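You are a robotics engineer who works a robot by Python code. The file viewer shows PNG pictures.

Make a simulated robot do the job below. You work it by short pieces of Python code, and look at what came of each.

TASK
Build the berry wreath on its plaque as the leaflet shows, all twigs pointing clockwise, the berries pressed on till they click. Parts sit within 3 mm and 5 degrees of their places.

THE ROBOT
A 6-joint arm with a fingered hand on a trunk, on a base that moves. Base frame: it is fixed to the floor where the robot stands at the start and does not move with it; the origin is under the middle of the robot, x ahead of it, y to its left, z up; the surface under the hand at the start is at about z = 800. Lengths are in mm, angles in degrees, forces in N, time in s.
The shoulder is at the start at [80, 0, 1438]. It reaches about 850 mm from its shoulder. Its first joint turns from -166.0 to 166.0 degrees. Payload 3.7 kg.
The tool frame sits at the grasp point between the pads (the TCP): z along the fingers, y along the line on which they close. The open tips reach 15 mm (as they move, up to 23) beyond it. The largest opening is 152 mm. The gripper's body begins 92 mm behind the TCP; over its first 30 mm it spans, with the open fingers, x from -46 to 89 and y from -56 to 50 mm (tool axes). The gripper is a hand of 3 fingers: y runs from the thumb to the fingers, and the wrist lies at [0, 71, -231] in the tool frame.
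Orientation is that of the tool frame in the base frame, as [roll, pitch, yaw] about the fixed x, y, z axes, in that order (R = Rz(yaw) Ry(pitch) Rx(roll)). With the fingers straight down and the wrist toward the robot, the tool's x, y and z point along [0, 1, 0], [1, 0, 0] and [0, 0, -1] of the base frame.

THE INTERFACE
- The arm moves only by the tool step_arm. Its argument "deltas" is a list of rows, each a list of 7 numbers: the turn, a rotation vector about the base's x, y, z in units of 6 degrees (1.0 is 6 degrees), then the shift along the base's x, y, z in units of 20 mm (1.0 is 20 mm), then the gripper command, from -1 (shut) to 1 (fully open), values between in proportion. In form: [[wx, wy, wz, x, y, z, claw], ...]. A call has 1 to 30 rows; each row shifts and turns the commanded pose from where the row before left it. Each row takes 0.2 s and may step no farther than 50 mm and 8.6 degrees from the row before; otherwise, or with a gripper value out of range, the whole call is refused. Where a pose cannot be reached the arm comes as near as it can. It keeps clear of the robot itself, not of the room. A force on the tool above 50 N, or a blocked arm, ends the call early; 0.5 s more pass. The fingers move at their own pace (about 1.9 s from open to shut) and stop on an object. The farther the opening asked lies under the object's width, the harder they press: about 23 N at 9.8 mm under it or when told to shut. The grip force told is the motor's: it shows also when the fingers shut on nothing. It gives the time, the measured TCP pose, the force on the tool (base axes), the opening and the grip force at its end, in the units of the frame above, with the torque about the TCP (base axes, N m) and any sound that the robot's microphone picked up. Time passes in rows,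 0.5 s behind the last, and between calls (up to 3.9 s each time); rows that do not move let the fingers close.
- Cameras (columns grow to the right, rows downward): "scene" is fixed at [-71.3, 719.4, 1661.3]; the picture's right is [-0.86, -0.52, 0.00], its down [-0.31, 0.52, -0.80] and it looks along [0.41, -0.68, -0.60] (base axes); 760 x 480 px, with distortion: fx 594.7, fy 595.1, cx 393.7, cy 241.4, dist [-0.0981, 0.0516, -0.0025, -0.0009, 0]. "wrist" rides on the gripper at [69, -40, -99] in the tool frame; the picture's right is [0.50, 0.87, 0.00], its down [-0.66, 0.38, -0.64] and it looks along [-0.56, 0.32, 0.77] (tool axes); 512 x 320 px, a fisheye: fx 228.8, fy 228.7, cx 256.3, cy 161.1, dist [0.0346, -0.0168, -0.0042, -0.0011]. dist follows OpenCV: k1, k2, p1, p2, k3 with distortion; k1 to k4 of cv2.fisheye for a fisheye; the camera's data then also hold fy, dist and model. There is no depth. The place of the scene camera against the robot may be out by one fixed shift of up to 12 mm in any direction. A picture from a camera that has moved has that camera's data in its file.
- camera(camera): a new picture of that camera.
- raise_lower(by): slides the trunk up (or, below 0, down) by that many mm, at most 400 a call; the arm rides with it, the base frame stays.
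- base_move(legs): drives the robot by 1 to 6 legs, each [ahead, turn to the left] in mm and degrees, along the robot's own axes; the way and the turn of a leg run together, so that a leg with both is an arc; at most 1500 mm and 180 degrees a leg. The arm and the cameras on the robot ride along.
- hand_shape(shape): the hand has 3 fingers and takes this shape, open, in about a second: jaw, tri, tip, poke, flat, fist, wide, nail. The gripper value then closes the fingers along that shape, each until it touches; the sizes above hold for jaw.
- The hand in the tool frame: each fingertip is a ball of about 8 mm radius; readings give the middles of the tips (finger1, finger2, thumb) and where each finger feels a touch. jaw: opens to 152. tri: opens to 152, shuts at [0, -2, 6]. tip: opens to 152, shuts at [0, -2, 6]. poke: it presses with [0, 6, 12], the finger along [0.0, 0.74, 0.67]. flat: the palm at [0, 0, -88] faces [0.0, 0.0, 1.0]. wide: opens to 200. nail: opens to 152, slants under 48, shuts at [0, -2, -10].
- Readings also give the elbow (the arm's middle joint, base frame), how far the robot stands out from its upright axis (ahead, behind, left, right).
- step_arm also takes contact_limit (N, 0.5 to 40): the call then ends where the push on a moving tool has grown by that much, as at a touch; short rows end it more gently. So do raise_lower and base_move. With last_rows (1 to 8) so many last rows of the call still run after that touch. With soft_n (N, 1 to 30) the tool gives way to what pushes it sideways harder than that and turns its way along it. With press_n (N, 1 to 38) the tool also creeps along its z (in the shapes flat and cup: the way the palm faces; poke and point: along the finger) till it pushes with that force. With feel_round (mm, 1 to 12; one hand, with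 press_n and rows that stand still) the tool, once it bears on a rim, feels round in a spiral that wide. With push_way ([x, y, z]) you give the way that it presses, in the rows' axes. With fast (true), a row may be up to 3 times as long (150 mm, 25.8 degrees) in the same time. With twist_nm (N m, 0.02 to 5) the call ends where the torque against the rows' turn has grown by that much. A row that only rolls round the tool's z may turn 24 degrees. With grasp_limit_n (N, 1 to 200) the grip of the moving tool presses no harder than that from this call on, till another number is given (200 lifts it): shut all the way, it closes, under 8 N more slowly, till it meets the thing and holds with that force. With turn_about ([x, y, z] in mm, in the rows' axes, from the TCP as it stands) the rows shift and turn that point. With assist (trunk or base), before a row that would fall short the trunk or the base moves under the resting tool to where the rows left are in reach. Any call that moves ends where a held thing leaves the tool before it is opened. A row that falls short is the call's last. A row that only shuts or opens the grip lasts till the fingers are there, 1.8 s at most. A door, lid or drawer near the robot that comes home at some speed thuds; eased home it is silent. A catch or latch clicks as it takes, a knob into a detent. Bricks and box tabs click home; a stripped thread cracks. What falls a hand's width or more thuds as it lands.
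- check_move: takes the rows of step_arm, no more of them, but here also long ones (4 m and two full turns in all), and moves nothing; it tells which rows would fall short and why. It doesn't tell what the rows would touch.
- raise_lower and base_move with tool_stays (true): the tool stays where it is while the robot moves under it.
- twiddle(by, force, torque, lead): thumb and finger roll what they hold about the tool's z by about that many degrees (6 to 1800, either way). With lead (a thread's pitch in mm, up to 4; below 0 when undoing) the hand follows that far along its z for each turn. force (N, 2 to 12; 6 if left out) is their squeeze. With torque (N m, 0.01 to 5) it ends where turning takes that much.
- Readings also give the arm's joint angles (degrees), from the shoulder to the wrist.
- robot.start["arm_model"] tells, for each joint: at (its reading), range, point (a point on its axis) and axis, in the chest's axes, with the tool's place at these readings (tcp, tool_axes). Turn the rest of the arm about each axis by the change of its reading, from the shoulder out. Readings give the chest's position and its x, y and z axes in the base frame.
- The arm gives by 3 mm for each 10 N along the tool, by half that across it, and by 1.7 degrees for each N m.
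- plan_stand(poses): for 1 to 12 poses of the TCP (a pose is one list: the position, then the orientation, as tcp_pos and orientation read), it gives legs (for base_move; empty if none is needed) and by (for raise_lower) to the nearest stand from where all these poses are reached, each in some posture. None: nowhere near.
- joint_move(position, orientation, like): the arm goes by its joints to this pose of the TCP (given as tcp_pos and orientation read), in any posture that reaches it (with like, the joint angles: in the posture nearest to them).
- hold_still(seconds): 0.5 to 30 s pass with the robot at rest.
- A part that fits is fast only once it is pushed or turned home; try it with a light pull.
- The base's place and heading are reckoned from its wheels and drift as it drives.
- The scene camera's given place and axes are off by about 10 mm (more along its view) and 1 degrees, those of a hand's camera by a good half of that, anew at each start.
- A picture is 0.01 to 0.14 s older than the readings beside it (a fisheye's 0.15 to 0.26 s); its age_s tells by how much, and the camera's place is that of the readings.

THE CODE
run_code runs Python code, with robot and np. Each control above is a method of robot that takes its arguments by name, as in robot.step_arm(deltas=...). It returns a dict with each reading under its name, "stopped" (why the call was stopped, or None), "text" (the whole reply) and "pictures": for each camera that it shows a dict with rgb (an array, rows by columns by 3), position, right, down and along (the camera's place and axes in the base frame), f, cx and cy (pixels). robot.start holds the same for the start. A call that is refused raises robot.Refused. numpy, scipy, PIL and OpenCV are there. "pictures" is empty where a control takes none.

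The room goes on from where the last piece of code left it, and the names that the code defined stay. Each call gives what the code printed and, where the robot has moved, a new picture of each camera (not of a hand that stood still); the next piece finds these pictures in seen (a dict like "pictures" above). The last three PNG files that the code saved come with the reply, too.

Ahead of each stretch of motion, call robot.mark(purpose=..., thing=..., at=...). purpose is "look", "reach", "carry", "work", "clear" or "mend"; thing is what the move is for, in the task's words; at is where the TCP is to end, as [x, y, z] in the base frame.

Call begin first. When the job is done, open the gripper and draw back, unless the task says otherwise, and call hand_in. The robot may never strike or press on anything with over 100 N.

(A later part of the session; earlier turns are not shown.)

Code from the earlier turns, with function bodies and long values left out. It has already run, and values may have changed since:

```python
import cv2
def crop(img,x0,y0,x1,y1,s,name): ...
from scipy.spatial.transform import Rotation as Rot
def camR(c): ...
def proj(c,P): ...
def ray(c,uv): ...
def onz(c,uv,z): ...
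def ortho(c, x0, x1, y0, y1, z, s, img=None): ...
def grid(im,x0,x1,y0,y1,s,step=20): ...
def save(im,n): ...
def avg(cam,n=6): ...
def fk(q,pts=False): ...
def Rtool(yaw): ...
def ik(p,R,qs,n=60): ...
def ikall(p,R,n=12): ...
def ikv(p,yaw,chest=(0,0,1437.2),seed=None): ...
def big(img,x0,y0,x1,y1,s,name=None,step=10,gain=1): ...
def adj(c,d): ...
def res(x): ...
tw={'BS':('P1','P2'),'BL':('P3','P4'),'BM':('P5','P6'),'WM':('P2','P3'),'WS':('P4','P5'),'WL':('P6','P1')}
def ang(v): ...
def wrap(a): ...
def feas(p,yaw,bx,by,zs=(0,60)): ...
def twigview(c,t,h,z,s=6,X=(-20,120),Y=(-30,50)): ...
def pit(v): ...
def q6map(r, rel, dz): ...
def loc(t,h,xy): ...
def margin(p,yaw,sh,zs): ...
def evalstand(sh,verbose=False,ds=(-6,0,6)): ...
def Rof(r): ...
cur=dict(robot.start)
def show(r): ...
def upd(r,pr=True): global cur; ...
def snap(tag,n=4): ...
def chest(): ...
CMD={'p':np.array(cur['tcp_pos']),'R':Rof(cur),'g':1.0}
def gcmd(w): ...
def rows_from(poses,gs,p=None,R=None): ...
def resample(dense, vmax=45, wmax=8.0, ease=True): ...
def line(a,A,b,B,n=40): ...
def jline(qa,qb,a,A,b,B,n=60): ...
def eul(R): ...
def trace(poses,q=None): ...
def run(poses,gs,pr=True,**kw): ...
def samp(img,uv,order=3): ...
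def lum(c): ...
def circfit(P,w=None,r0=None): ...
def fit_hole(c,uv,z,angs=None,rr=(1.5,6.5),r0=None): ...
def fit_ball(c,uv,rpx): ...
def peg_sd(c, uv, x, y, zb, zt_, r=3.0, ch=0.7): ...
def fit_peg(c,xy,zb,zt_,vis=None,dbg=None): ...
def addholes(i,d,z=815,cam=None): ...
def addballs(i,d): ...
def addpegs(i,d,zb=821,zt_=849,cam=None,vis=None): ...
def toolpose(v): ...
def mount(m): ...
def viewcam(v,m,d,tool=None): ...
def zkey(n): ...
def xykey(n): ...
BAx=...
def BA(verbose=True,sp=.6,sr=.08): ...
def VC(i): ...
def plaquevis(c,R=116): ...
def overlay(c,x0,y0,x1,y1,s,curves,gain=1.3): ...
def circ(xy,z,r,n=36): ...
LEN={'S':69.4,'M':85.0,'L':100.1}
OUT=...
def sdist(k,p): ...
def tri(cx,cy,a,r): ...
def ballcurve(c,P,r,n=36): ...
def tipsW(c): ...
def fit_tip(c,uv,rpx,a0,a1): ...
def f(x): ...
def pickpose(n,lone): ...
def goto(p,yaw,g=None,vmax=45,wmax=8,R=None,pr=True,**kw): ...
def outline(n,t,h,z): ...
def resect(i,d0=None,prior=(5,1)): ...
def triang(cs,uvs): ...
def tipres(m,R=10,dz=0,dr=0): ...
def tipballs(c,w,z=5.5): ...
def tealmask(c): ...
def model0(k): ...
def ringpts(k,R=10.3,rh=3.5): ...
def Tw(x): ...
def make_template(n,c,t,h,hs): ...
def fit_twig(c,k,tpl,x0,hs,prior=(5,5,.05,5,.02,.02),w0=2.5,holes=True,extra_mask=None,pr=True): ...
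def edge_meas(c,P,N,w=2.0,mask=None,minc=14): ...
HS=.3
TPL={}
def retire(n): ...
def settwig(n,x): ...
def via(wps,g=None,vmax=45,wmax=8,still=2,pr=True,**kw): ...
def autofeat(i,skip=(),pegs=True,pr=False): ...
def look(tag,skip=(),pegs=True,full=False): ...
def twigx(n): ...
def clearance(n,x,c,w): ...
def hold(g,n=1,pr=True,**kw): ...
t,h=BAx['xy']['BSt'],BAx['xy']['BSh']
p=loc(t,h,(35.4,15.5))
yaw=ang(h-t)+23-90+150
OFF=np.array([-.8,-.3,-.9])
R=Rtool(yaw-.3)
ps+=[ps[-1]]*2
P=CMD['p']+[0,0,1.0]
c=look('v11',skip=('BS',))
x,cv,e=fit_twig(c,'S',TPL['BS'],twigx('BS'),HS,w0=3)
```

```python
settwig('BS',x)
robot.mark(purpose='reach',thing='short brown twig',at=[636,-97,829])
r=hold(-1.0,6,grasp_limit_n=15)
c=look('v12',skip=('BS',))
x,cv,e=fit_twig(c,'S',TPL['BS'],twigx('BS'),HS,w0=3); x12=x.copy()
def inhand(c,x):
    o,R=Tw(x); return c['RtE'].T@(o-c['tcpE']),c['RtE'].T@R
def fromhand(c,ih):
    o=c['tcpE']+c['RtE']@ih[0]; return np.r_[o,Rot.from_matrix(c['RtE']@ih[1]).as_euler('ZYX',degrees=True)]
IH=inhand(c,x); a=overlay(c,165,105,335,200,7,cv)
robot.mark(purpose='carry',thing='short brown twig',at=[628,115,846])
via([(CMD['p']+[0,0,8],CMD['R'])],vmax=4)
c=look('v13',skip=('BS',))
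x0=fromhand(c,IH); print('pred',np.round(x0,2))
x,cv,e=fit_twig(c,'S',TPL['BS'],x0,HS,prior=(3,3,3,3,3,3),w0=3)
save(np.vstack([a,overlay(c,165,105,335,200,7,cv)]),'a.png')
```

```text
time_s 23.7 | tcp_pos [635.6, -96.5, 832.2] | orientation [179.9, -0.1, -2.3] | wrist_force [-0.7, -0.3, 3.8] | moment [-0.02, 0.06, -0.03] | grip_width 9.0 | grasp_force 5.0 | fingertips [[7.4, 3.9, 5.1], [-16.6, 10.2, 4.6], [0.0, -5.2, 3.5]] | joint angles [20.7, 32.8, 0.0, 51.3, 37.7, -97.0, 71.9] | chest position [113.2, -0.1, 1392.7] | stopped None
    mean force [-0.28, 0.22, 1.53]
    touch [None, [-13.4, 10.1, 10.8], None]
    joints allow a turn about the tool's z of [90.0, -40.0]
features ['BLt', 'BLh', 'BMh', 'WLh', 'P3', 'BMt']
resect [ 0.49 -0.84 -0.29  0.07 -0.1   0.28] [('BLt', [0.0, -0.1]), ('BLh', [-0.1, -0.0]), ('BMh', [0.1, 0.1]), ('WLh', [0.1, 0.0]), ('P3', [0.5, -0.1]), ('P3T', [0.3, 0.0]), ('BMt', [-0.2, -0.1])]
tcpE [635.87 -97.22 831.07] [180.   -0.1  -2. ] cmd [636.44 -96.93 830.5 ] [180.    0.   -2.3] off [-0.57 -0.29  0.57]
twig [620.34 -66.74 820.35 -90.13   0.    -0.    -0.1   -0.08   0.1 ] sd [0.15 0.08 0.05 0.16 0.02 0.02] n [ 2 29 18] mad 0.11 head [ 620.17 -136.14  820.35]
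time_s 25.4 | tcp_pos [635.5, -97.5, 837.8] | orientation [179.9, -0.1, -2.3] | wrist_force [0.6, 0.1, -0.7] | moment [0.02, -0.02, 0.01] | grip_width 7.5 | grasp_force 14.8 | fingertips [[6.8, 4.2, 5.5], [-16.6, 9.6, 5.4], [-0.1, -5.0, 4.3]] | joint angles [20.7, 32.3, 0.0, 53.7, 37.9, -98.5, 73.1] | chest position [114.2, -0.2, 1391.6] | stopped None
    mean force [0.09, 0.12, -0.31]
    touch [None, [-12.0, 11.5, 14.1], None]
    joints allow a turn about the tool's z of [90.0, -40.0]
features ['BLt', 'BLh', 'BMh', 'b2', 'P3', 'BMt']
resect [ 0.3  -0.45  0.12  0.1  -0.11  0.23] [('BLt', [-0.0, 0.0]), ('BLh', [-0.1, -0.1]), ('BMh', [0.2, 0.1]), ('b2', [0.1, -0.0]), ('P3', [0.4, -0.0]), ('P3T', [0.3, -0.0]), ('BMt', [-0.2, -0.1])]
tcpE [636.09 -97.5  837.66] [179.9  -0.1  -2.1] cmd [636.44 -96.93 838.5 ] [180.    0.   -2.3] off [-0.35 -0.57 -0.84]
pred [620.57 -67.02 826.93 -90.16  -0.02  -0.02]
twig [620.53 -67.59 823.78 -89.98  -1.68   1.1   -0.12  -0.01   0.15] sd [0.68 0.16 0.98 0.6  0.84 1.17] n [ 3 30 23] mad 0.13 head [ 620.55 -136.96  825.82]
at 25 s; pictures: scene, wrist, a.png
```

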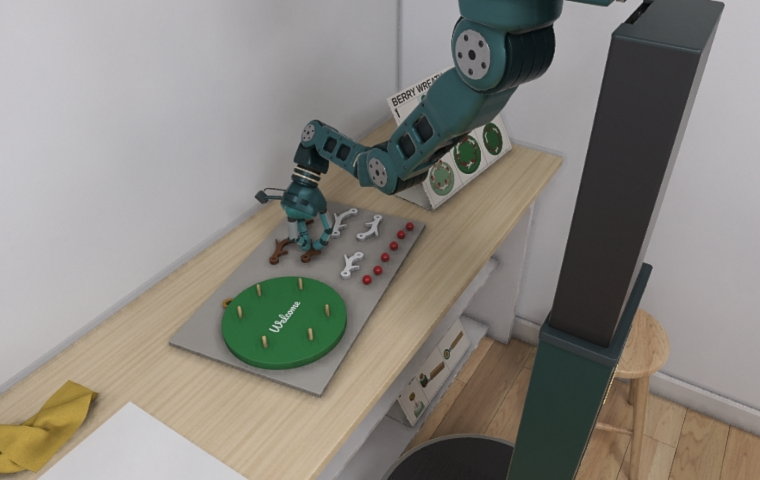

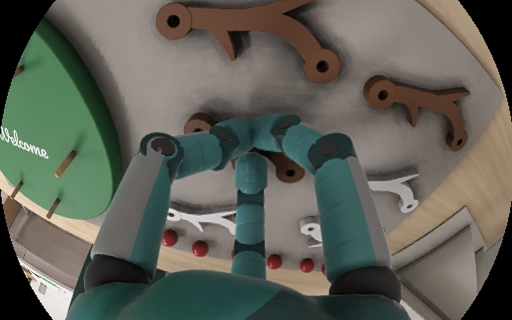

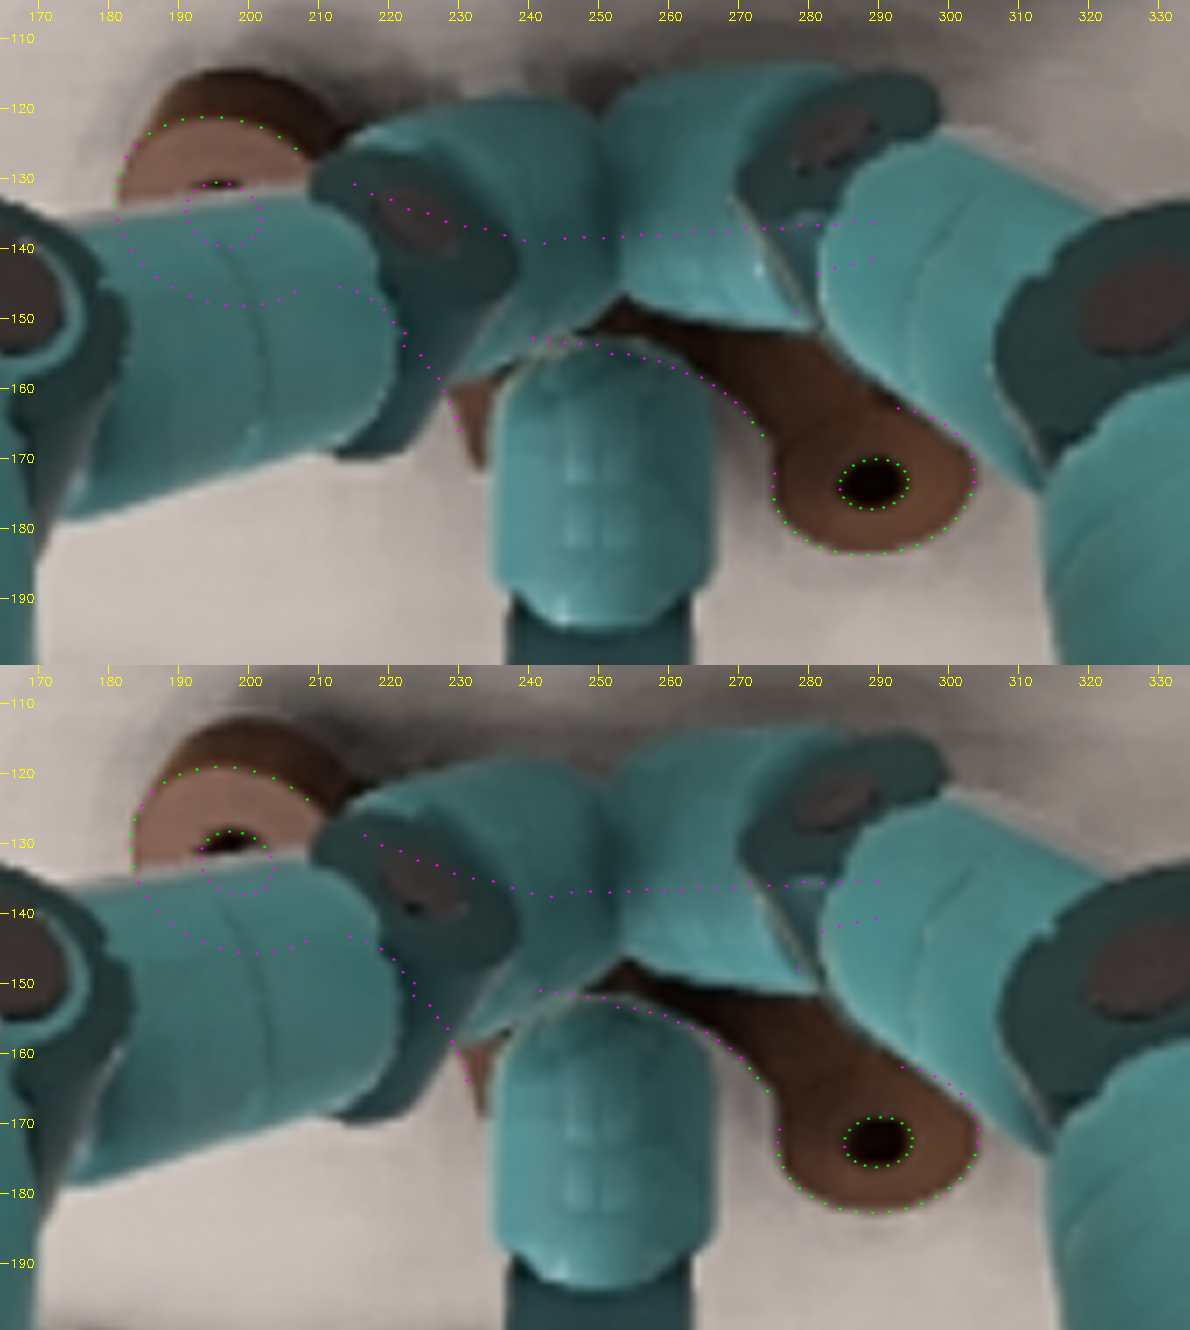

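```python
def fingers(cx,cy,a,r): return [np.array([cx+r*np.cos(np.radians(a+b)),cy+r*np.sin(np.radians(a+b))]) for b in (0,120,240)]
def touchr(k,cx,cy,a,RB=9.5,r0=27):
    out=[]
    for j in range(3):
        r=r0
        while r>5 and sdist(k,fingers(cx,cy,a,r)[j])>RB: r-=.1
        out.append(r)
    return np.array(out)
def normal(k,p,h=.6): 
    g=np.array([sdist(k,p+[h,0])-sdist(k,p-[h,0]),sdist(k,p+[0,h])-sdist(k,p-[0,h])]); return g/np.linalg.norm(g)
from scipy.optimize import minimize
GC={}
for nm,inits in (('c',{'S':(47.5,13.2),'M':(53.5,17),'L':(60,21.8)}),('b',{'S':(26,0),'M':(28,2),'L':(31,6)})):
  for k,c0 in inits.items():
    for a in ((10,16,22,28,34) if nm=='c' else (-23,-17,-11)):
        s=minimize(lambda x:touchr(k,x[0],x[1],a,r0=26).max()+.3*np.ptp(touchr(k,x[0],x[1],a,r0=26)),c0,method='Nelder-Mead',options=dict(xatol=.1,fatol=.02,initial_simplex=np.array(c0)+np.array([[0,0],[1.5,0],[0,1.5]])))
        r=touchr(k,*s.x,a); F=[fingers(*s.x,a,r[j])[j] for j in range(3)]
        inc=[round(wrap(ang(normal(k,F[j]))-a-120*j)) for j in range(3)]
        GC[nm,k,a]=s.x
        print(nm,k,a,np.round(s.x,1),np.round(r,1),'incidence',inc,'clear',[np.round([sdist(k,p)-9.7 for p in fingers(*s.x,a,ro)],1).tolist() for ro in (25,27)])
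```

```text
c S 10 [51.4  6.4] [27. 26. 27.] incidence [42, -9, 93] clear [[-7.4, -1.2, -1.1], [-6.0, 0.8, -1.4]]
c S 16 [48.3  3.4] [27.  27.  26.3] incidence [50, -16, 68] clear [[-9.4, -2.7, -0.6], [-8.2, -0.8, 0.1]]
c S 22 [46.7 12.9] [18.6 18.9 27. ] incidence [17, -21, 115] clear [[2.2, 5.5, 0.3], [3.0, 7.3, -0.6]]
c S 28 [48.4 13.6] [20.1 20.1 19.6] incidence [-69, -27, -11] clear [[2.4, 4.1, 4.5], [3.9, 5.9, 3.9]]
c S 34 [49.7 13.8] [21.9 22.  22. ] incidence [-54, -33, -70] clear [[1.9, 2.3, 1.0], [3.4, 3.9, 2.0]]
c M 10 [58.3 17.2] [20.7 20.8 20.8] incidence [43, -7, 31] clear [[1.5, 3.9, 3.3], [1.8, 5.9, 3.0]]
c M 16 [56.5 17.2] [20.1 20.2 20.1] incidence [49, -13, 25] clear [[3.4, 4.4, 4.2], [4.6, 6.3, 3.5]]
c M 22 [53.9 17. ] [19.5 19.5 19.6] incidence [13, -19, 19] clear [[2.4, 5.0, 4.5], [3.6, 6.9, 3.5]]
c M 28 [56.8 18.4] [20.8 20.8 20.8] incidence [-59, -25, -2] clear [[2.5, 3.6, 3.9], [4.0, 5.4, 5.9]]
c M 34 [57.9 18.9] [22.2 22.2 22.2] incidence [-44, -31, -26] clear [[1.9, 2.2, 2.3], [3.6, 3.9, 4.1]]
c L 10 [66.1 22. ] [21.3 21.3 21.3] incidence [47, -6, 28] clear [[2.3, 3.5, 3.0], [3.7, 5.5, 4.8]]
c L 16 [64.1 22. ] [20.5 20.5 20.6] incidence [50, -12, 22] clear [[3.1, 4.1, 3.8], [4.6, 6.1, 5.7]]
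c L 22 [61.6 21.7] [19.9 19.9 19.9] incidence [46, -18, 16] clear [[3.3, 4.6, 4.7], [4.7, 6.5, 6.6]]
c L 28 [62.5 22.6] [20.6 20.5 20.6] incidence [-69, -24, -5] clear [[2.1, 3.9, 4.1], [3.5, 5.7, 6.1]]
c L 34 [64.3 23.4] [22. 22. 22.] incidence [-51, -30, -11] clear [[1.9, 2.4, 2.7], [3.5, 4.0, 4.7]]
b S -23 [25.6  1.4] [18.6 18.6 27. ] incidence [-51, 9, 68] clear [[1.9, 5.9, -5.3], [0.9, 7.7, -4.7]]
b S -17 [26.8 -1.9] [27.  21.8 21.6] incidence [-133, 3, 80] clear [[0.8, 2.9, 0.6], [-0.6, 4.9, 1.4]]
b S -11 [23.  -1.7] [21.2 21.2 21. ] incidence [-78, -12, 69] clear [[0.4, 3.5, 1.6], [0.3, 5.5, 2.7]]
b M -23 [26.9  3.5] [18.6 18.6 27. ] incidence [-46, 7, 76] clear [[3.4, 6.1, -6.6], [4.5, 8.1, -6.2]]
b M -17 [27.2  2.4] [19.7 19.6 27. ] incidence [-62, 1, 72] clear [[2.3, 5.2, -2.9], [3.1, 7.2, -2.4]]
b M -11 [31.5  1.8] [21.1 21.2 18.6] incidence [-72, -5, 3] clear [[0.3, 3.5, 2.7], [0.4, 5.5, 3.0]]
b L -23 [30.6  7.3] [18.8 18.7 27. ] incidence [-49, 10, 98] clear [[3.4, 6.0, -6.9], [4.5, 7.9, -7.4]]
b L -17 [30.9  6.2] [19.7 19.7 27. ] incidence [-58, 1, 89] clear [[2.3, 5.1, -3.5], [3.1, 7.1, -3.6]]
b L -11 [33.   5.3] [21.1 21.1 18.2] incidence [-71, -5, 10] clear [[1.0, 3.6, 1.3], [1.7, 5.6, 1.4]]
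at 25 s; pictures: none, as the robot has not moved
```

```python
APC={'S':(47.9,13.2,25),'M':(54.6,17.2,22),'L':(61.8,21.8,22)}
def forkpose(n,j2,da=0):
    # j2: which place finger 2 takes: 0 fork, 1 outer, 2 inner
    t,h=BAx['xy'][n+'t'],BAx['xy'][n+'h']; cx,cy,a=APC[n[1]]
    return loc(t,h,(cx,cy)),wrap(ang(h-t)+a+da+120*j2+150)
settwig('BS',x)
p,yaw=forkpose('BS',2); print(p,yaw)
robot.mark(purpose='mend',thing='short brown twig',at=[p[0],p[1],841])
P=CMD['p']+[0,0,-4.2]
run([(CMD['p']+[0,0,-2.5],CMD['R']),(P,CMD['R']),(P,CMD['R']),(P,CMD['R']),(P,CMD['R'])],[-1,-1,-1,gcmd(30),gcmd(30)])
OFF=np.array([-.5,-.4,-1.2])
via([(CMD['p']+[0,0,9],CMD['R']),(np.r_[p,841]-OFF,yaw-.3)],vmax=8,wmax=8,still=3)
c=look('v14',skip=('BS',))
x,cv,e=fit_twig(c,'S',TPL['BS'],twigx('BS'),HS,w0=3.5)
clearance('BS',x,c,cur['grip_width'])
save(overlay(c,150,70,350,220,6,cv+[(ballcurve(c,P,10),(255,0,0)) for P in tipballs(c,cur['grip_width'])]),'a.png')
```

```text
[ 633.74699197 -115.4850655 ] -34.982499381704656
time_s 27.1 | tcp_pos [636.3, -97.5, 832.6] | orientation [179.9, -0.1, -2.3] | wrist_force [0.3, 1.0, -0.3] | moment [-0.01, 0.01, 0.02] | grip_width 30.0 | grasp_force 0.1 | fingertips [[20.1, 12.3, 6.0], [-20.2, 12.2, 6.4], [0.0, -23.6, 6.2]] | joint angles [20.7, 32.5, 0.0, 52.5, 37.8, -97.7, 72.4] | chest position [114.2, -0.2, 1391.6] | stopped None
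    mean force [0.0, 0.01, 0.25]
    joints allow a turn about the tool's z of [90.0, -40.0]
time_s 29.2 | tcp_pos [633.7, -115.0, 839.7] | orientation [179.8, 0.3, -35.0] | wrist_force [0.1, 0.9, -0.7] | moment [0.01, 0.01, 0.01] | grip_width 30.1 | grasp_force 0.0 | fingertips [[20.1, 12.3, 6.0], [-20.2, 12.2, 6.4], [0.0, -23.6, 6.2]] | joint angles [23.3, 24.5, 0.0, 67.8, 39.2, -84.5, 100.7] | chest position [114.2, -0.2, 1391.6] | stopped None
    mean force [0.03, -0.19, 0.0]
    joints allow a turn about the tool's z of [60.0, -80.0]
features ['BLt', 'BLh', 'BMh', 'WLh', 'WMt', 'WSt', 'P2', 'BMt']
resect [-0.35 -0.65  0.81  0.13 -0.12  0.14] [('BLt', [0.1, -0.1]), ('BLh', [-0.0, -0.0]), ('BMh', [0.2, 0.0]), ('WLh', [-0.2, 0.0]), ('WMt', [-0.2, -0.0]), ('WSt', [-0.2, -0.1]), ('P2', [0.6, -0.3]), ('P2T', [0.2, 0.0]), ('BMt', [-0.3, 0.2])]
tcpE [ 633.7  -115.8   840.44] [-180.     0.2  -35. ] cmd [ 634.25 -115.09  842.2 ] [180.    0.  -35.3] off [-0.54 -0.72 -1.76]
twig [622.18 -67.55 820.36 -90.61   0.     0.    -0.02  -0.02  -0.18] sd [0.31 0.09 0.05 0.32 0.02 0.02] n [44 15  4] mad 0.13 head [ 621.43 -136.95  820.36]
clearance f1,f2,thumb [np.float64(2.8), 2.7, 3.4] centre [48.1 12.  20.1]
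at 29 s; pictures: scene, wrist, a.png
```

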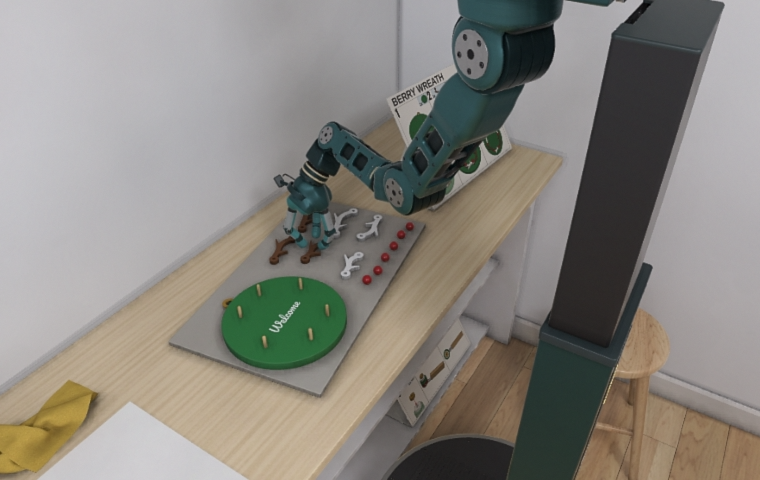

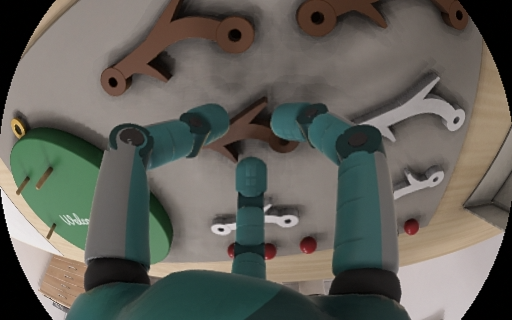

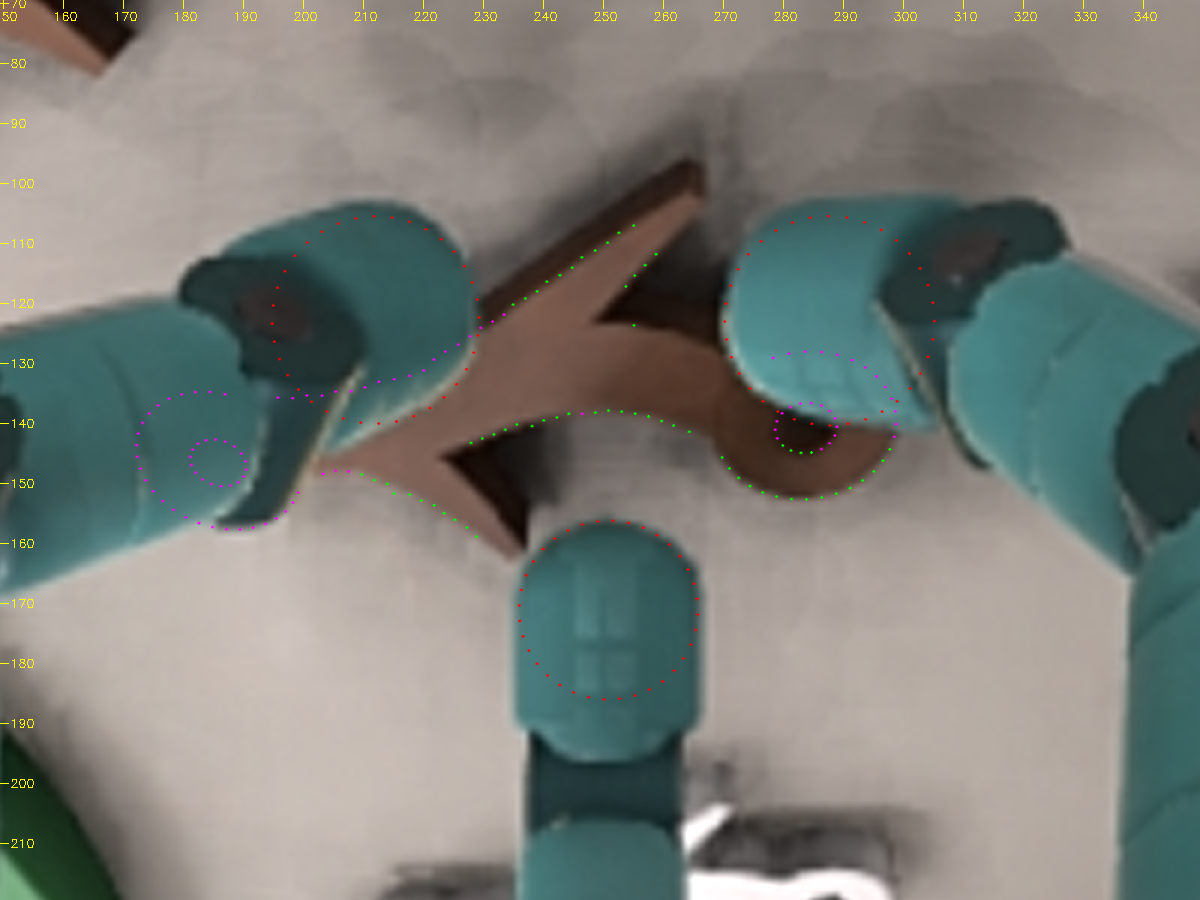

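```python
settwig('BS',x)
def descend(dxy,dz,extra=2.0,lim=2.0,pr=True):
    # fast to 1.5 mm short of the expected touch, then slowly
    p0=CMD['p'].copy(); n=max(2,int(np.ceil((dz-1.5)/4))); zs=list(np.linspace(0,dz-1.5,n+1)[1:])+list(np.arange(dz-.75,dz+extra+.01,.75))
    ps=[(p0+np.r_[np.array(dxy)*min(1,z/3.),-z],CMD['R']) for z in zs]; R=CMD['R']
    r=run(ps,CMD['g'],pr,contact_limit=lim)
    if r['stopped']:
        CMD['R']=R; CMD['p']=np.r_[ps[-1][0][:2],r['tcp_pos'][2]-OFF[2]]
    return r
p,yaw=forkpose('BS',2)
robot.mark(purpose='reach',thing='short brown twig',at=[p[0],p[1],828])
r=descend(p-c['tcpE'][:2],c['tcpE'][2]-827.9,extra=.8)
if r['tcp_pos'][2]<829.5:
    r=hold(-1.0,5,grasp_limit_n=7)
c=look('v15',skip=('BS',))
x,cv,e=fit_twig(c,'S',TPL['BS'],twigx('BS'),HS,w0=3)
clearance('BS',x,c,cur['grip_width'])
save(overlay(c,150,90,350,220,6,cv),'a.png')
```

```text
time_s 30.7 | tcp_pos [634.5, -113.2, 826.5] | orientation [179.8, 0.2, -35.0] | wrist_force [-0.2, 0.1, 1.2] | moment [0.03, 0.01, 0.01] | grip_width 30.1 | grasp_force 0.0 | fingertips [[20.1, 12.3, 6.0], [-20.2, 12.2, 6.4], [0.0, -23.6, 6.2]] | joint angles [23.2, 25.0, 0.0, 64.2, 39.4, -82.0, 98.8] | chest position [114.2, -0.2, 1391.6] | stopped None
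    touch [None, [-19.5, 10.2, 16.2], None]
    joints allow a turn about the tool's z of [60.0, -60.0]
time_s 32.3 | tcp_pos [633.7, -113.7, 827.9] | orientation [179.8, 0.2, -35.0] | wrist_force [-0.4, -0.6, 1.8] | moment [-0.01, 0.02, -0.03] | grip_width 12.0 | grasp_force 7.0 | fingertips [[11.1, 6.3, 5.3], [-15.4, 8.0, 6.8], [0.1, -14.5, 7.1]] | joint angles [23.2, 25.0, 0.0, 64.3, 39.4, -82.1, 98.9] | chest position [113.8, -0.2, 1391.6] | stopped None
    mean force [-0.51, -0.16, 2.09]
    touch [[8.3, 4.7, 7.9], [-11.2, 5.3, 8.4], [-2.1, -10.0, 8.1]]
    joints allow a turn about the tool's z of [60.0, -60.0]
features ['BLt', 'BMh', 'WLh', 'WMt', 'WSh', 'WSt', 'P2', 'BMt']
resect [ 0.57 -0.96  0.26  0.03 -0.16  0.2 ] [('BLt', [0.0, -0.1]), ('BMh', [0.1, 0.0]), ('WLh', [-0.2, -0.0]), ('WMt', [-0.3, 0.1]), ('WSh', [0.2, -0.2]), ('WSt', [0.0, -0.0]), ('P2', [0.4, -0.2]), ('P2T', [0.2, -0.1]), ('BMt', [-0.2, 0.1])]
tcpE [ 634.64 -115.35  828.67] [-180.     0.2  -34.8] cmd [ 635.41 -114.87  828.91] [180.    0.  -35.3] off [-0.77 -0.47 -0.24]
twig [618.01 -69.2  820.35 -86.8    0.     0.    -0.05   0.03  -0.15] sd [0.17 0.13 0.06 0.15 0.02 0.02] n [15 23  8] mad 0.15 head [ 621.88 -138.49  820.35]
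clearance f1,f2,thumb [-1.4, -4.2, -2.2] centre [47.  14.   8.3]
at 32 s; pictures: scene, wrist, a.png
```

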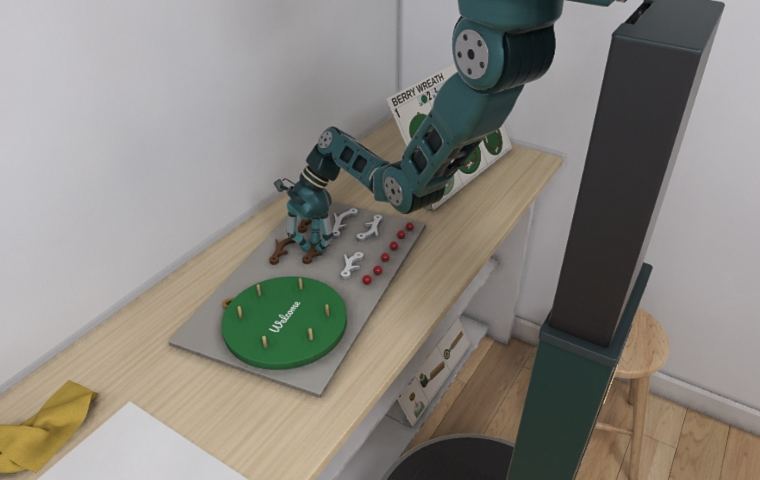

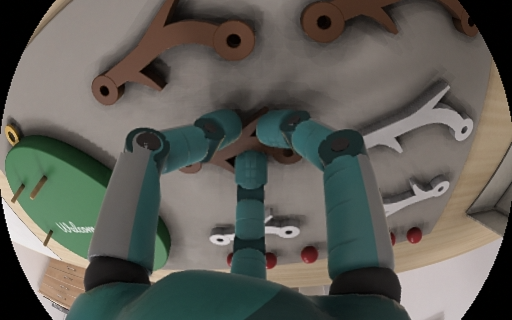

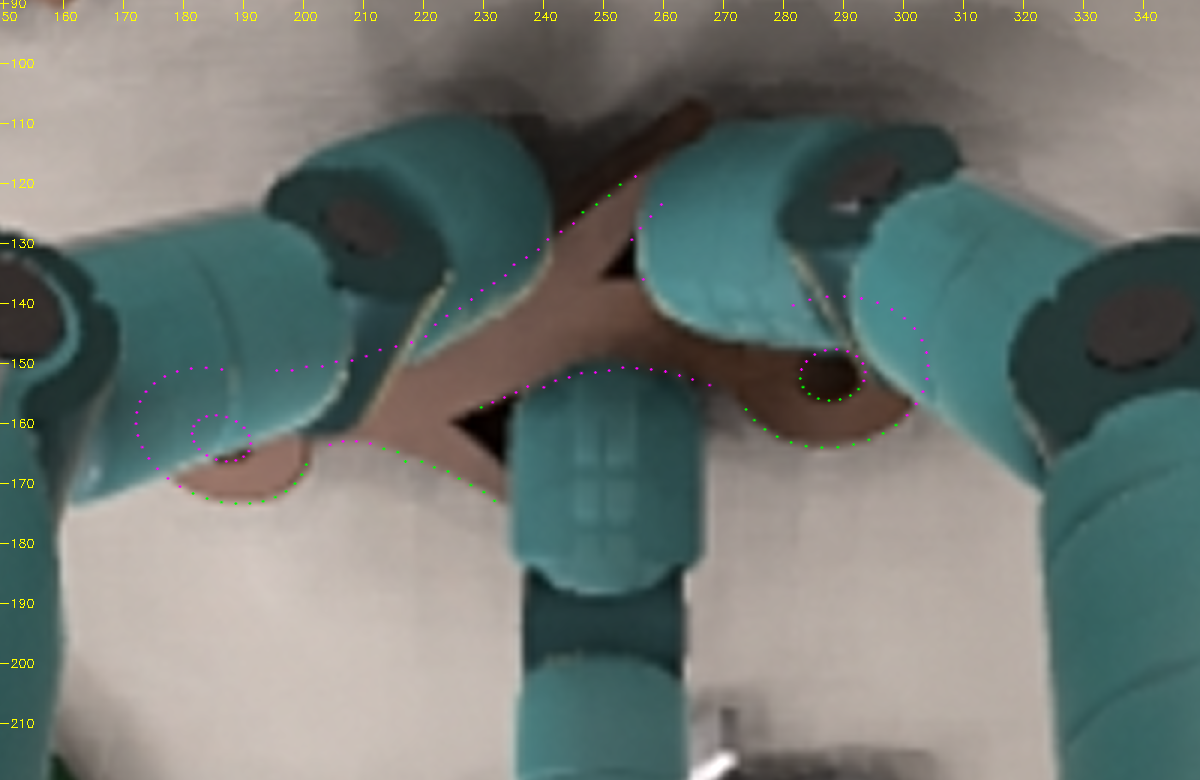

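```python
IH=inhand(c,x); IH0=IH; REF=c
def placepose(n,ih,ztop):
    a,b=tw[n]; A,B=BAx['xy'][a],BAx['xy'][b]; u=(B-A)/np.linalg.norm(B-A); o=np.r_[(A+B)/2-u*LEN[n[1]]/2,ztop]
    Rw=Rot.from_euler('z',ang(u),degrees=True).as_matrix(); Rt_=Rw@ih[1].T
    return o-Rt_@ih[0],Rt_
def smooth(wps,it=3):
    # corner-cutting of a list of (p,R)
    for k in range(it):
        new=[wps[0]]
        for (a,A),(b,B) in zip(wps[:-1],wps[1:]):
            L=line(a,A,b,B,5); new+=[L[1],L[3]]
        wps=new+[wps[-1]]
    return wps
def flow(wps,g=None,pre=(),vmax=45,wmax=8,still=2,pr=True,check=True,**kw):
    st=pre[-1] if len(pre) else (CMD['p'],CMD['R'])
    W=smooth([st]+[(np.array(P,float),Rtool(Q) if np.isscalar(Q) else Q) for P,Q in wps])
    ps=list(pre)+resample(W,vmax,wmax); ps+=[ps[-1]]*still
    g=CMD['g'] if g is None else g; gs=[g]*len(ps) if np.isscalar(g) else g(len(ps))
    if check:
        t=robot.check_move(deltas=rows_from(ps,gs))['text']
        if not t.startswith('every'): print(t); trace(ps); return None
    return run(ps,gs,pr,**kw)
P,R=placepose('BS',IH,BAx['z']['pt']+8+40); print(P,eul(R))
robot.mark(purpose='carry',thing='short brown twig',at=[P[0],P[1],846])
p0=CMD['p']; pre=[(p0+[0,0,4],CMD['R']),(p0+[0,0,12],CMD['R'])]
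r=flow([(p0+[0,5,80],CMD['R']),(P-OFF,R)],pre=pre)
c=look('v16',skip=('BS',))
x0=fromhand(c,IH); print('pred',np.round(x0,2))
x,cv,e=fit_twig(c,'S',TPL['BS'],x0,HS,prior=(2,2,2,2,2,2),w0=2.5)
pc=[(np.r_[circ(BAx['xy'][k],BAx['z']['pt'],3,10),circ(BAx['xy'][k],BAx['z']['pb'],3,10)],(255,255,0)) for k in ('P1','P2','P3','P4','P5','P6')]
save(overlay(c,140,60,380,250,5,cv+pc),'a.png')
save(np.vstack([big(REF['rgb'],165,100,335,185,7,None,10,1.4),big(c['rgb'],165,100,335,185,7,None,10,1.4)]),'b.png')
```

```text
[628.86321054 109.34270314 912.64572068] [-180.     0.2  -29.2]
time_s 34.6 | tcp_pos [627.4, 111.5, 913.2] | orientation [-179.9, 0.3, -29.5] | wrist_force [-0.1, 1.0, 0.0] | moment [0.0, 0.0, -0.02] | grip_width 10.0 | grasp_force 7.2 | fingertips [[8.8, 5.4, 5.2], [-10.8, 5.5, 5.1], [0.4, -10.7, 4.4]] | joint angles [-7.1, 19.3, 0.0, 91.9, 31.5, -85.6, 131.3] | chest position [114.2, -0.6, 1391.6] | stopped None
    mean force [0.01, 0.73, -0.31]
    touch [[5.9, 6.9, 14.5], [-11.0, 3.8, 14.9], [-4.3, -12.2, 14.2]]
    joints allow a turn about the tool's z of [40.0, -60.0]
features ['BMh', 'BMt', 'P6']
resect [-0.63 -2.31 -1.25 -0.1  -0.04  0.18] [('BMh', [0.2, -0.0]), ('BMt', [-0.2, 0.1]), ('P6', [0.5, -0.8]), ('P6T', [0.2, 0.4])]
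tcpE [626.48 109.34 912.12] [-180.     0.2  -29.2] cmd [629.36 109.74 913.85] [-180.     0.2  -29.2] off [-2.89 -0.4  -1.73]
pred [605.42 153.66 903.88 -81.21   0.08  -0.05]
twig [603.88 152.96 904.17 -79.98   1.33   0.33  -0.01   0.     0.  ] sd [2.31 0.65 1.68 1.99 2.38 2.01] n [ 6 10  0] mad 0.34 head [615.95  84.64 902.56]
at 35 s; pictures: scene, wrist, a.png, b.png
```

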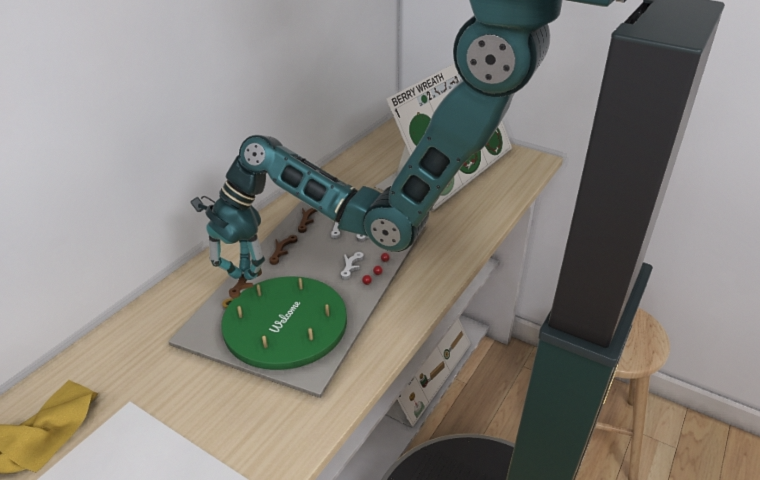

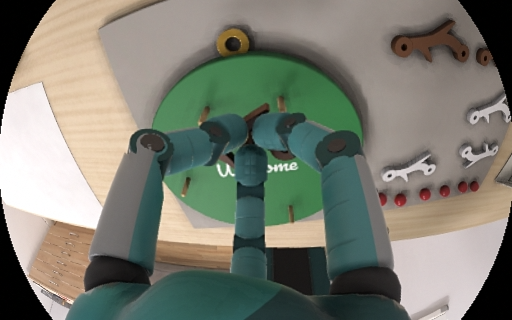

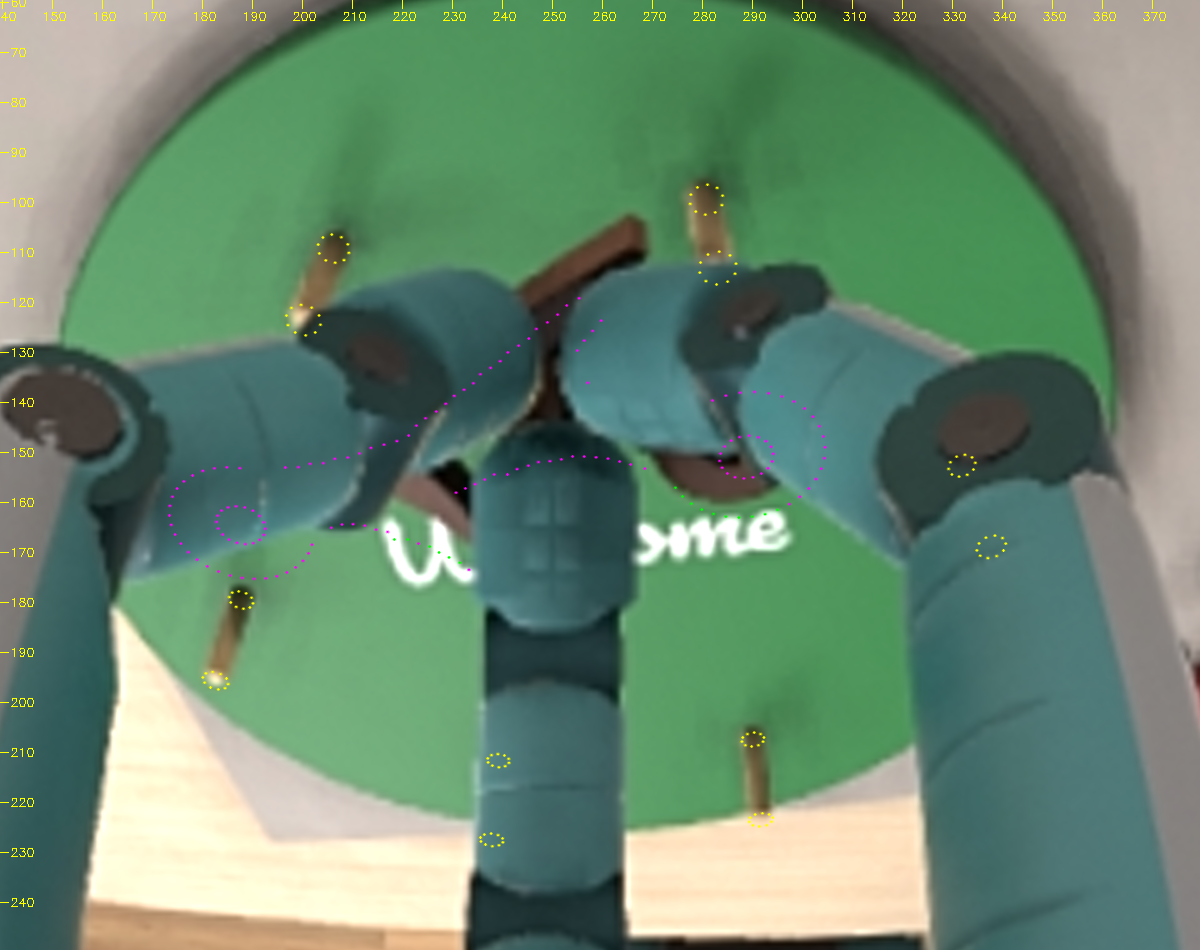

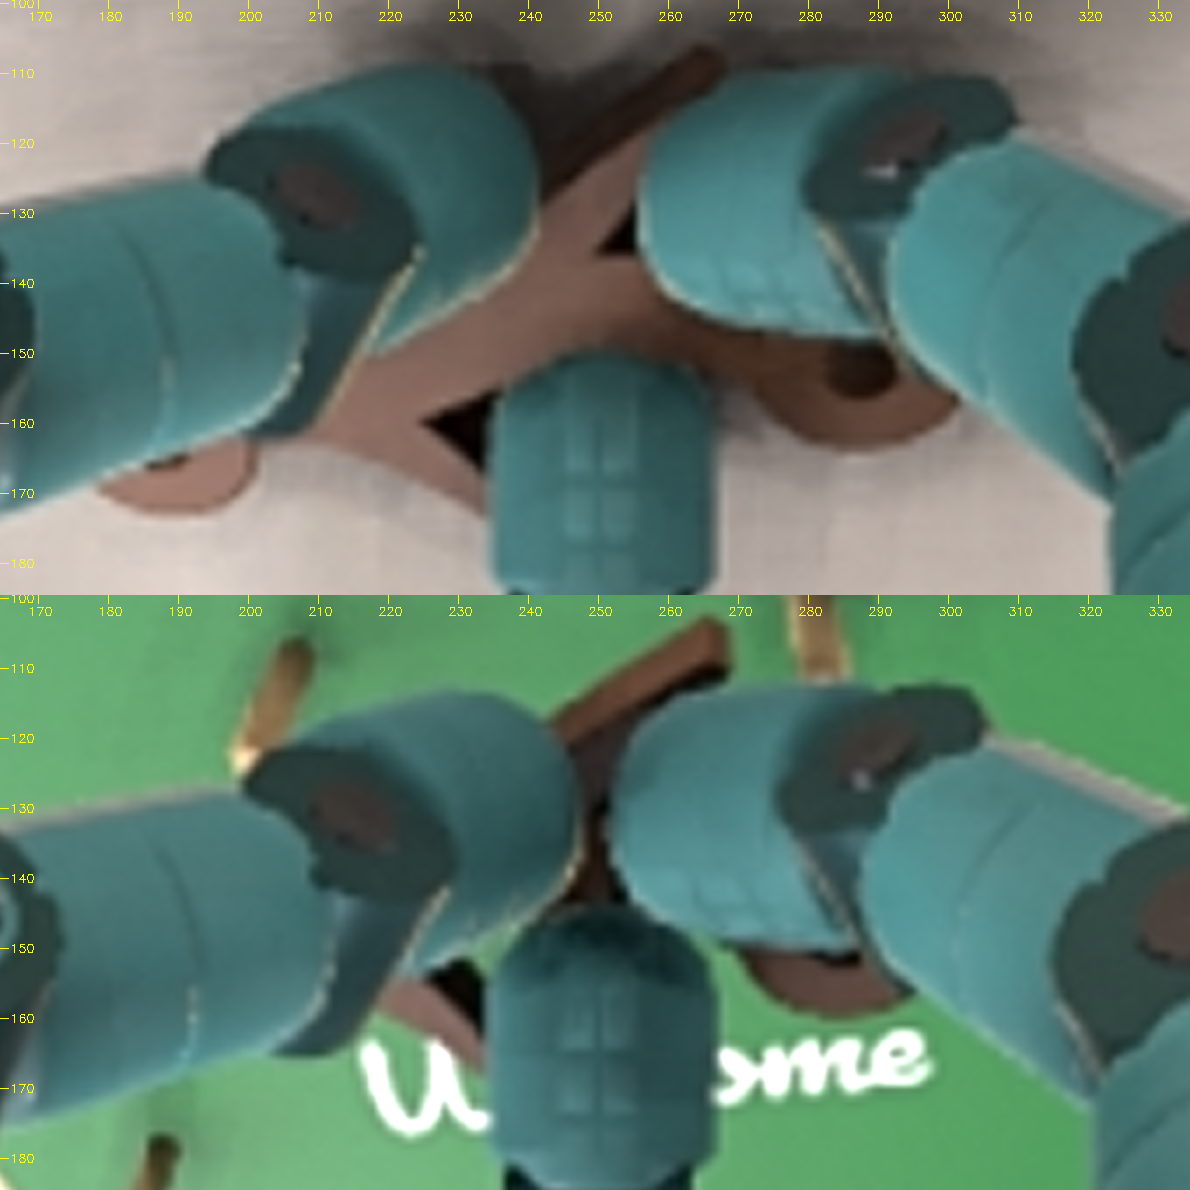

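```python
s=avg('scene',8); Sn=adj(s,BAx['S'])
def twigcurves(k,x,dz=0):
    o,R=Tw(x); P=np.array(OUT[k],float); Q=np.concatenate([np.linspace(a,b,max(2,int(np.linalg.norm(b-a)/2)),endpoint=False) for a,b in zip(P,np.roll(P,-1,0))])
    Q=Q[(np.hypot(*Q.T)>10.3)&(np.hypot(Q[:,0]-LEN[k],Q[:,1])>10.3)]; Pr,_,_=ringpts(k); Q=np.r_[Q,Pr]
    return o+np.c_[Q,np.full(len(Q),dz)]@R.T
save(overlay(Sn,205,245,285,325,14,[(twigcurves('S',x0)[::2],(255,255,0))],1.5),'a.png')
big(c['rgb'],190,95,320,185,9,'b.png',10,2.0)
```

```text
at 35 s; pictures: a.png, b.png
```

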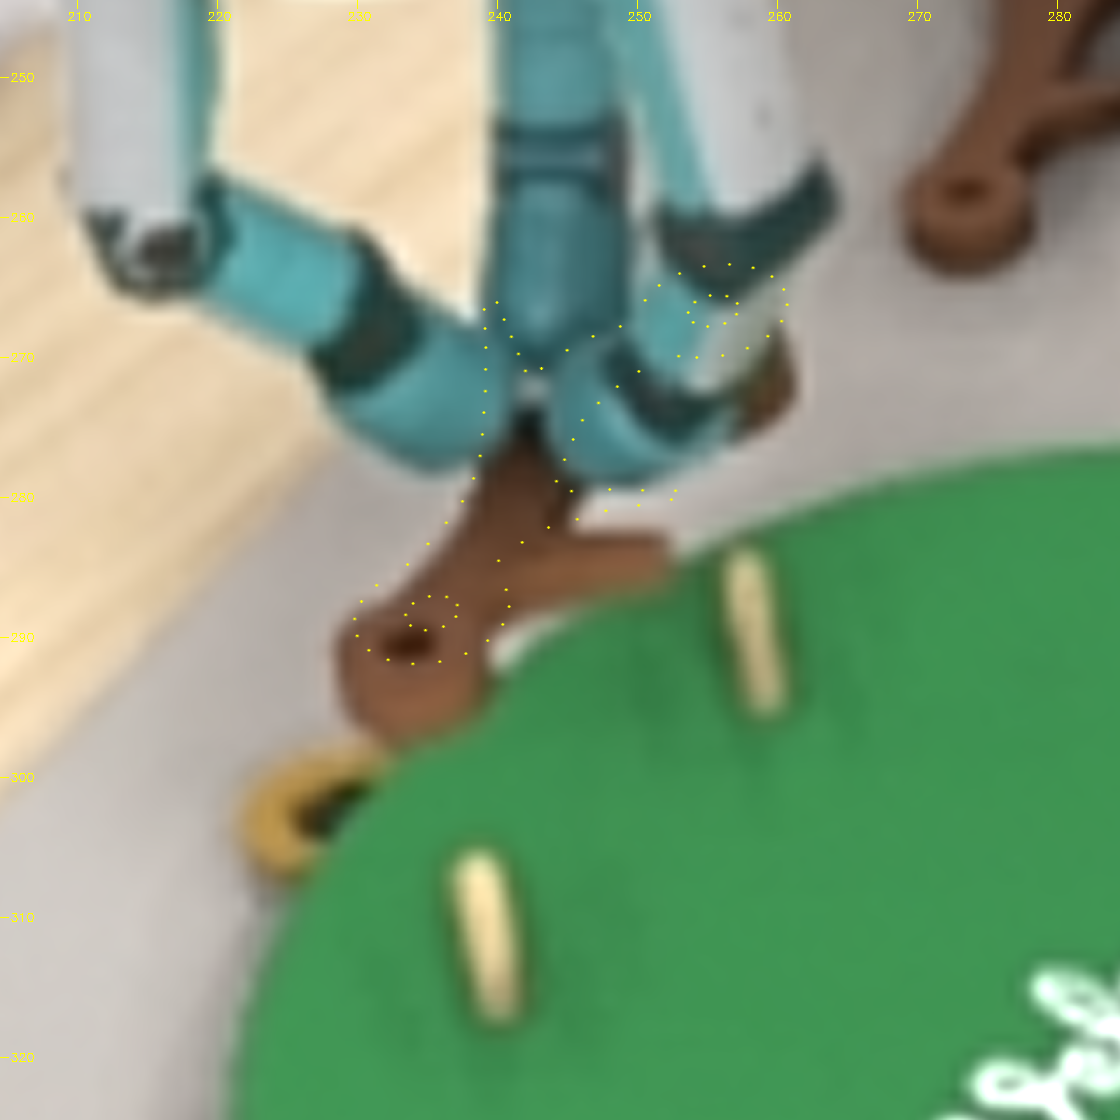

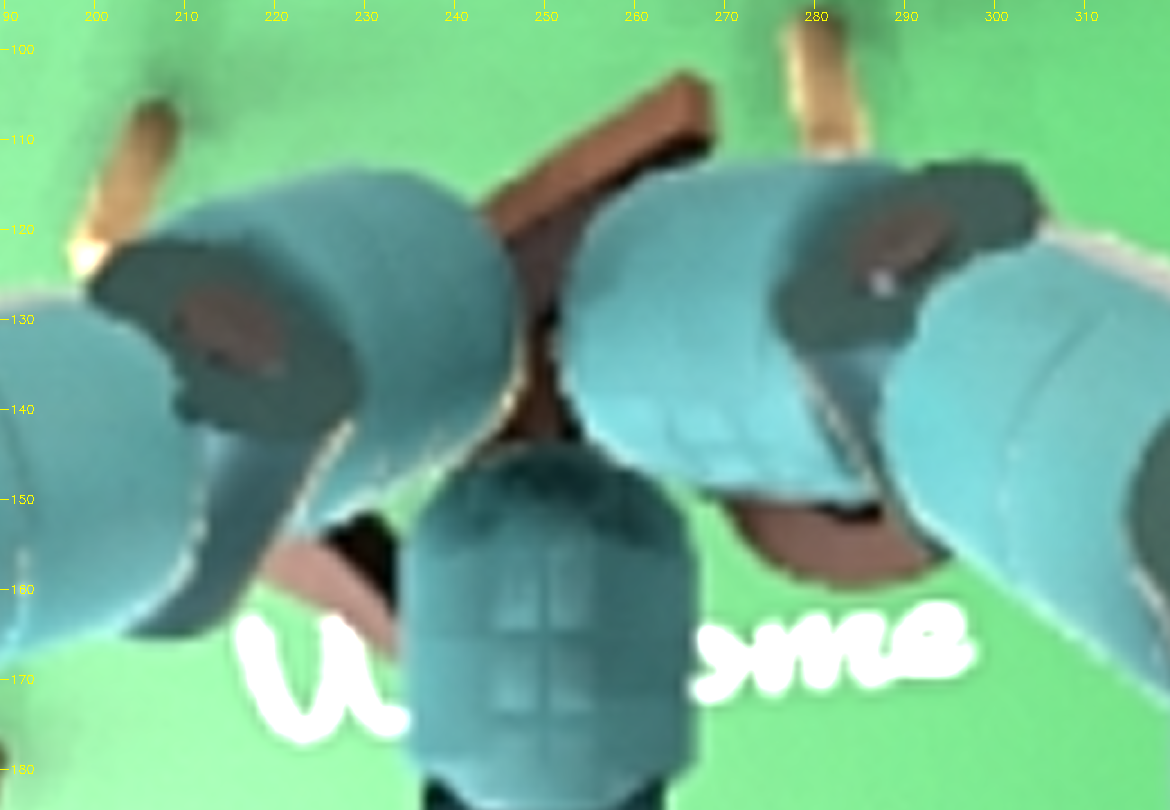

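```python
def handmask(c,d=5):
    I=np.asarray(c['rgb'],np.float64)+3; m=((I[...,1]>1.12*I[...,0])&(I[...,2]>.80*I[...,1]))
    m=cv2.morphologyEx(m.astype(np.uint8),cv2.MORPH_OPEN,np.ones((2,2),np.uint8))
    return cv2.dilate(m,np.ones((d,d),np.uint8)).astype(float)
def greenish(c):
    I=np.asarray(c['rgb'],np.float64)+3; return (I[...,1]>1.2*I[...,0])&(I[...,2]<.8*I[...,1])
I=c['rgb']; print([np.round(I[v,u]).tolist() for u,v in ((230,90),(210,200),(300,200),(330,100),(160,140),(230,125),(265,135),(185,150),(250,165),(212,130),(250,146))])
m=handmask(c,3); save(np.hstack([cv2.resize(m*255,None,fx=1.3,fy=1.3),cv2.resize(tealmask(c)*255,None,fx=1.3,fy=1.3)]),'a.png')
```

```text
[[66.0, 116.0, 75.0], [89.0, 135.0, 96.0], [56.0, 104.0, 64.0], [54.0, 110.0, 65.0], [52.0, 46.0, 42.0], [42.0, 70.0, 71.0], [60.0, 102.0, 104.0], [46.0, 80.0, 80.0], [35.0, 64.0, 65.0], [43.0, 40.0, 37.0], [12.0, 26.0, 25.0]]
at 35 s; pictures: a.png
```

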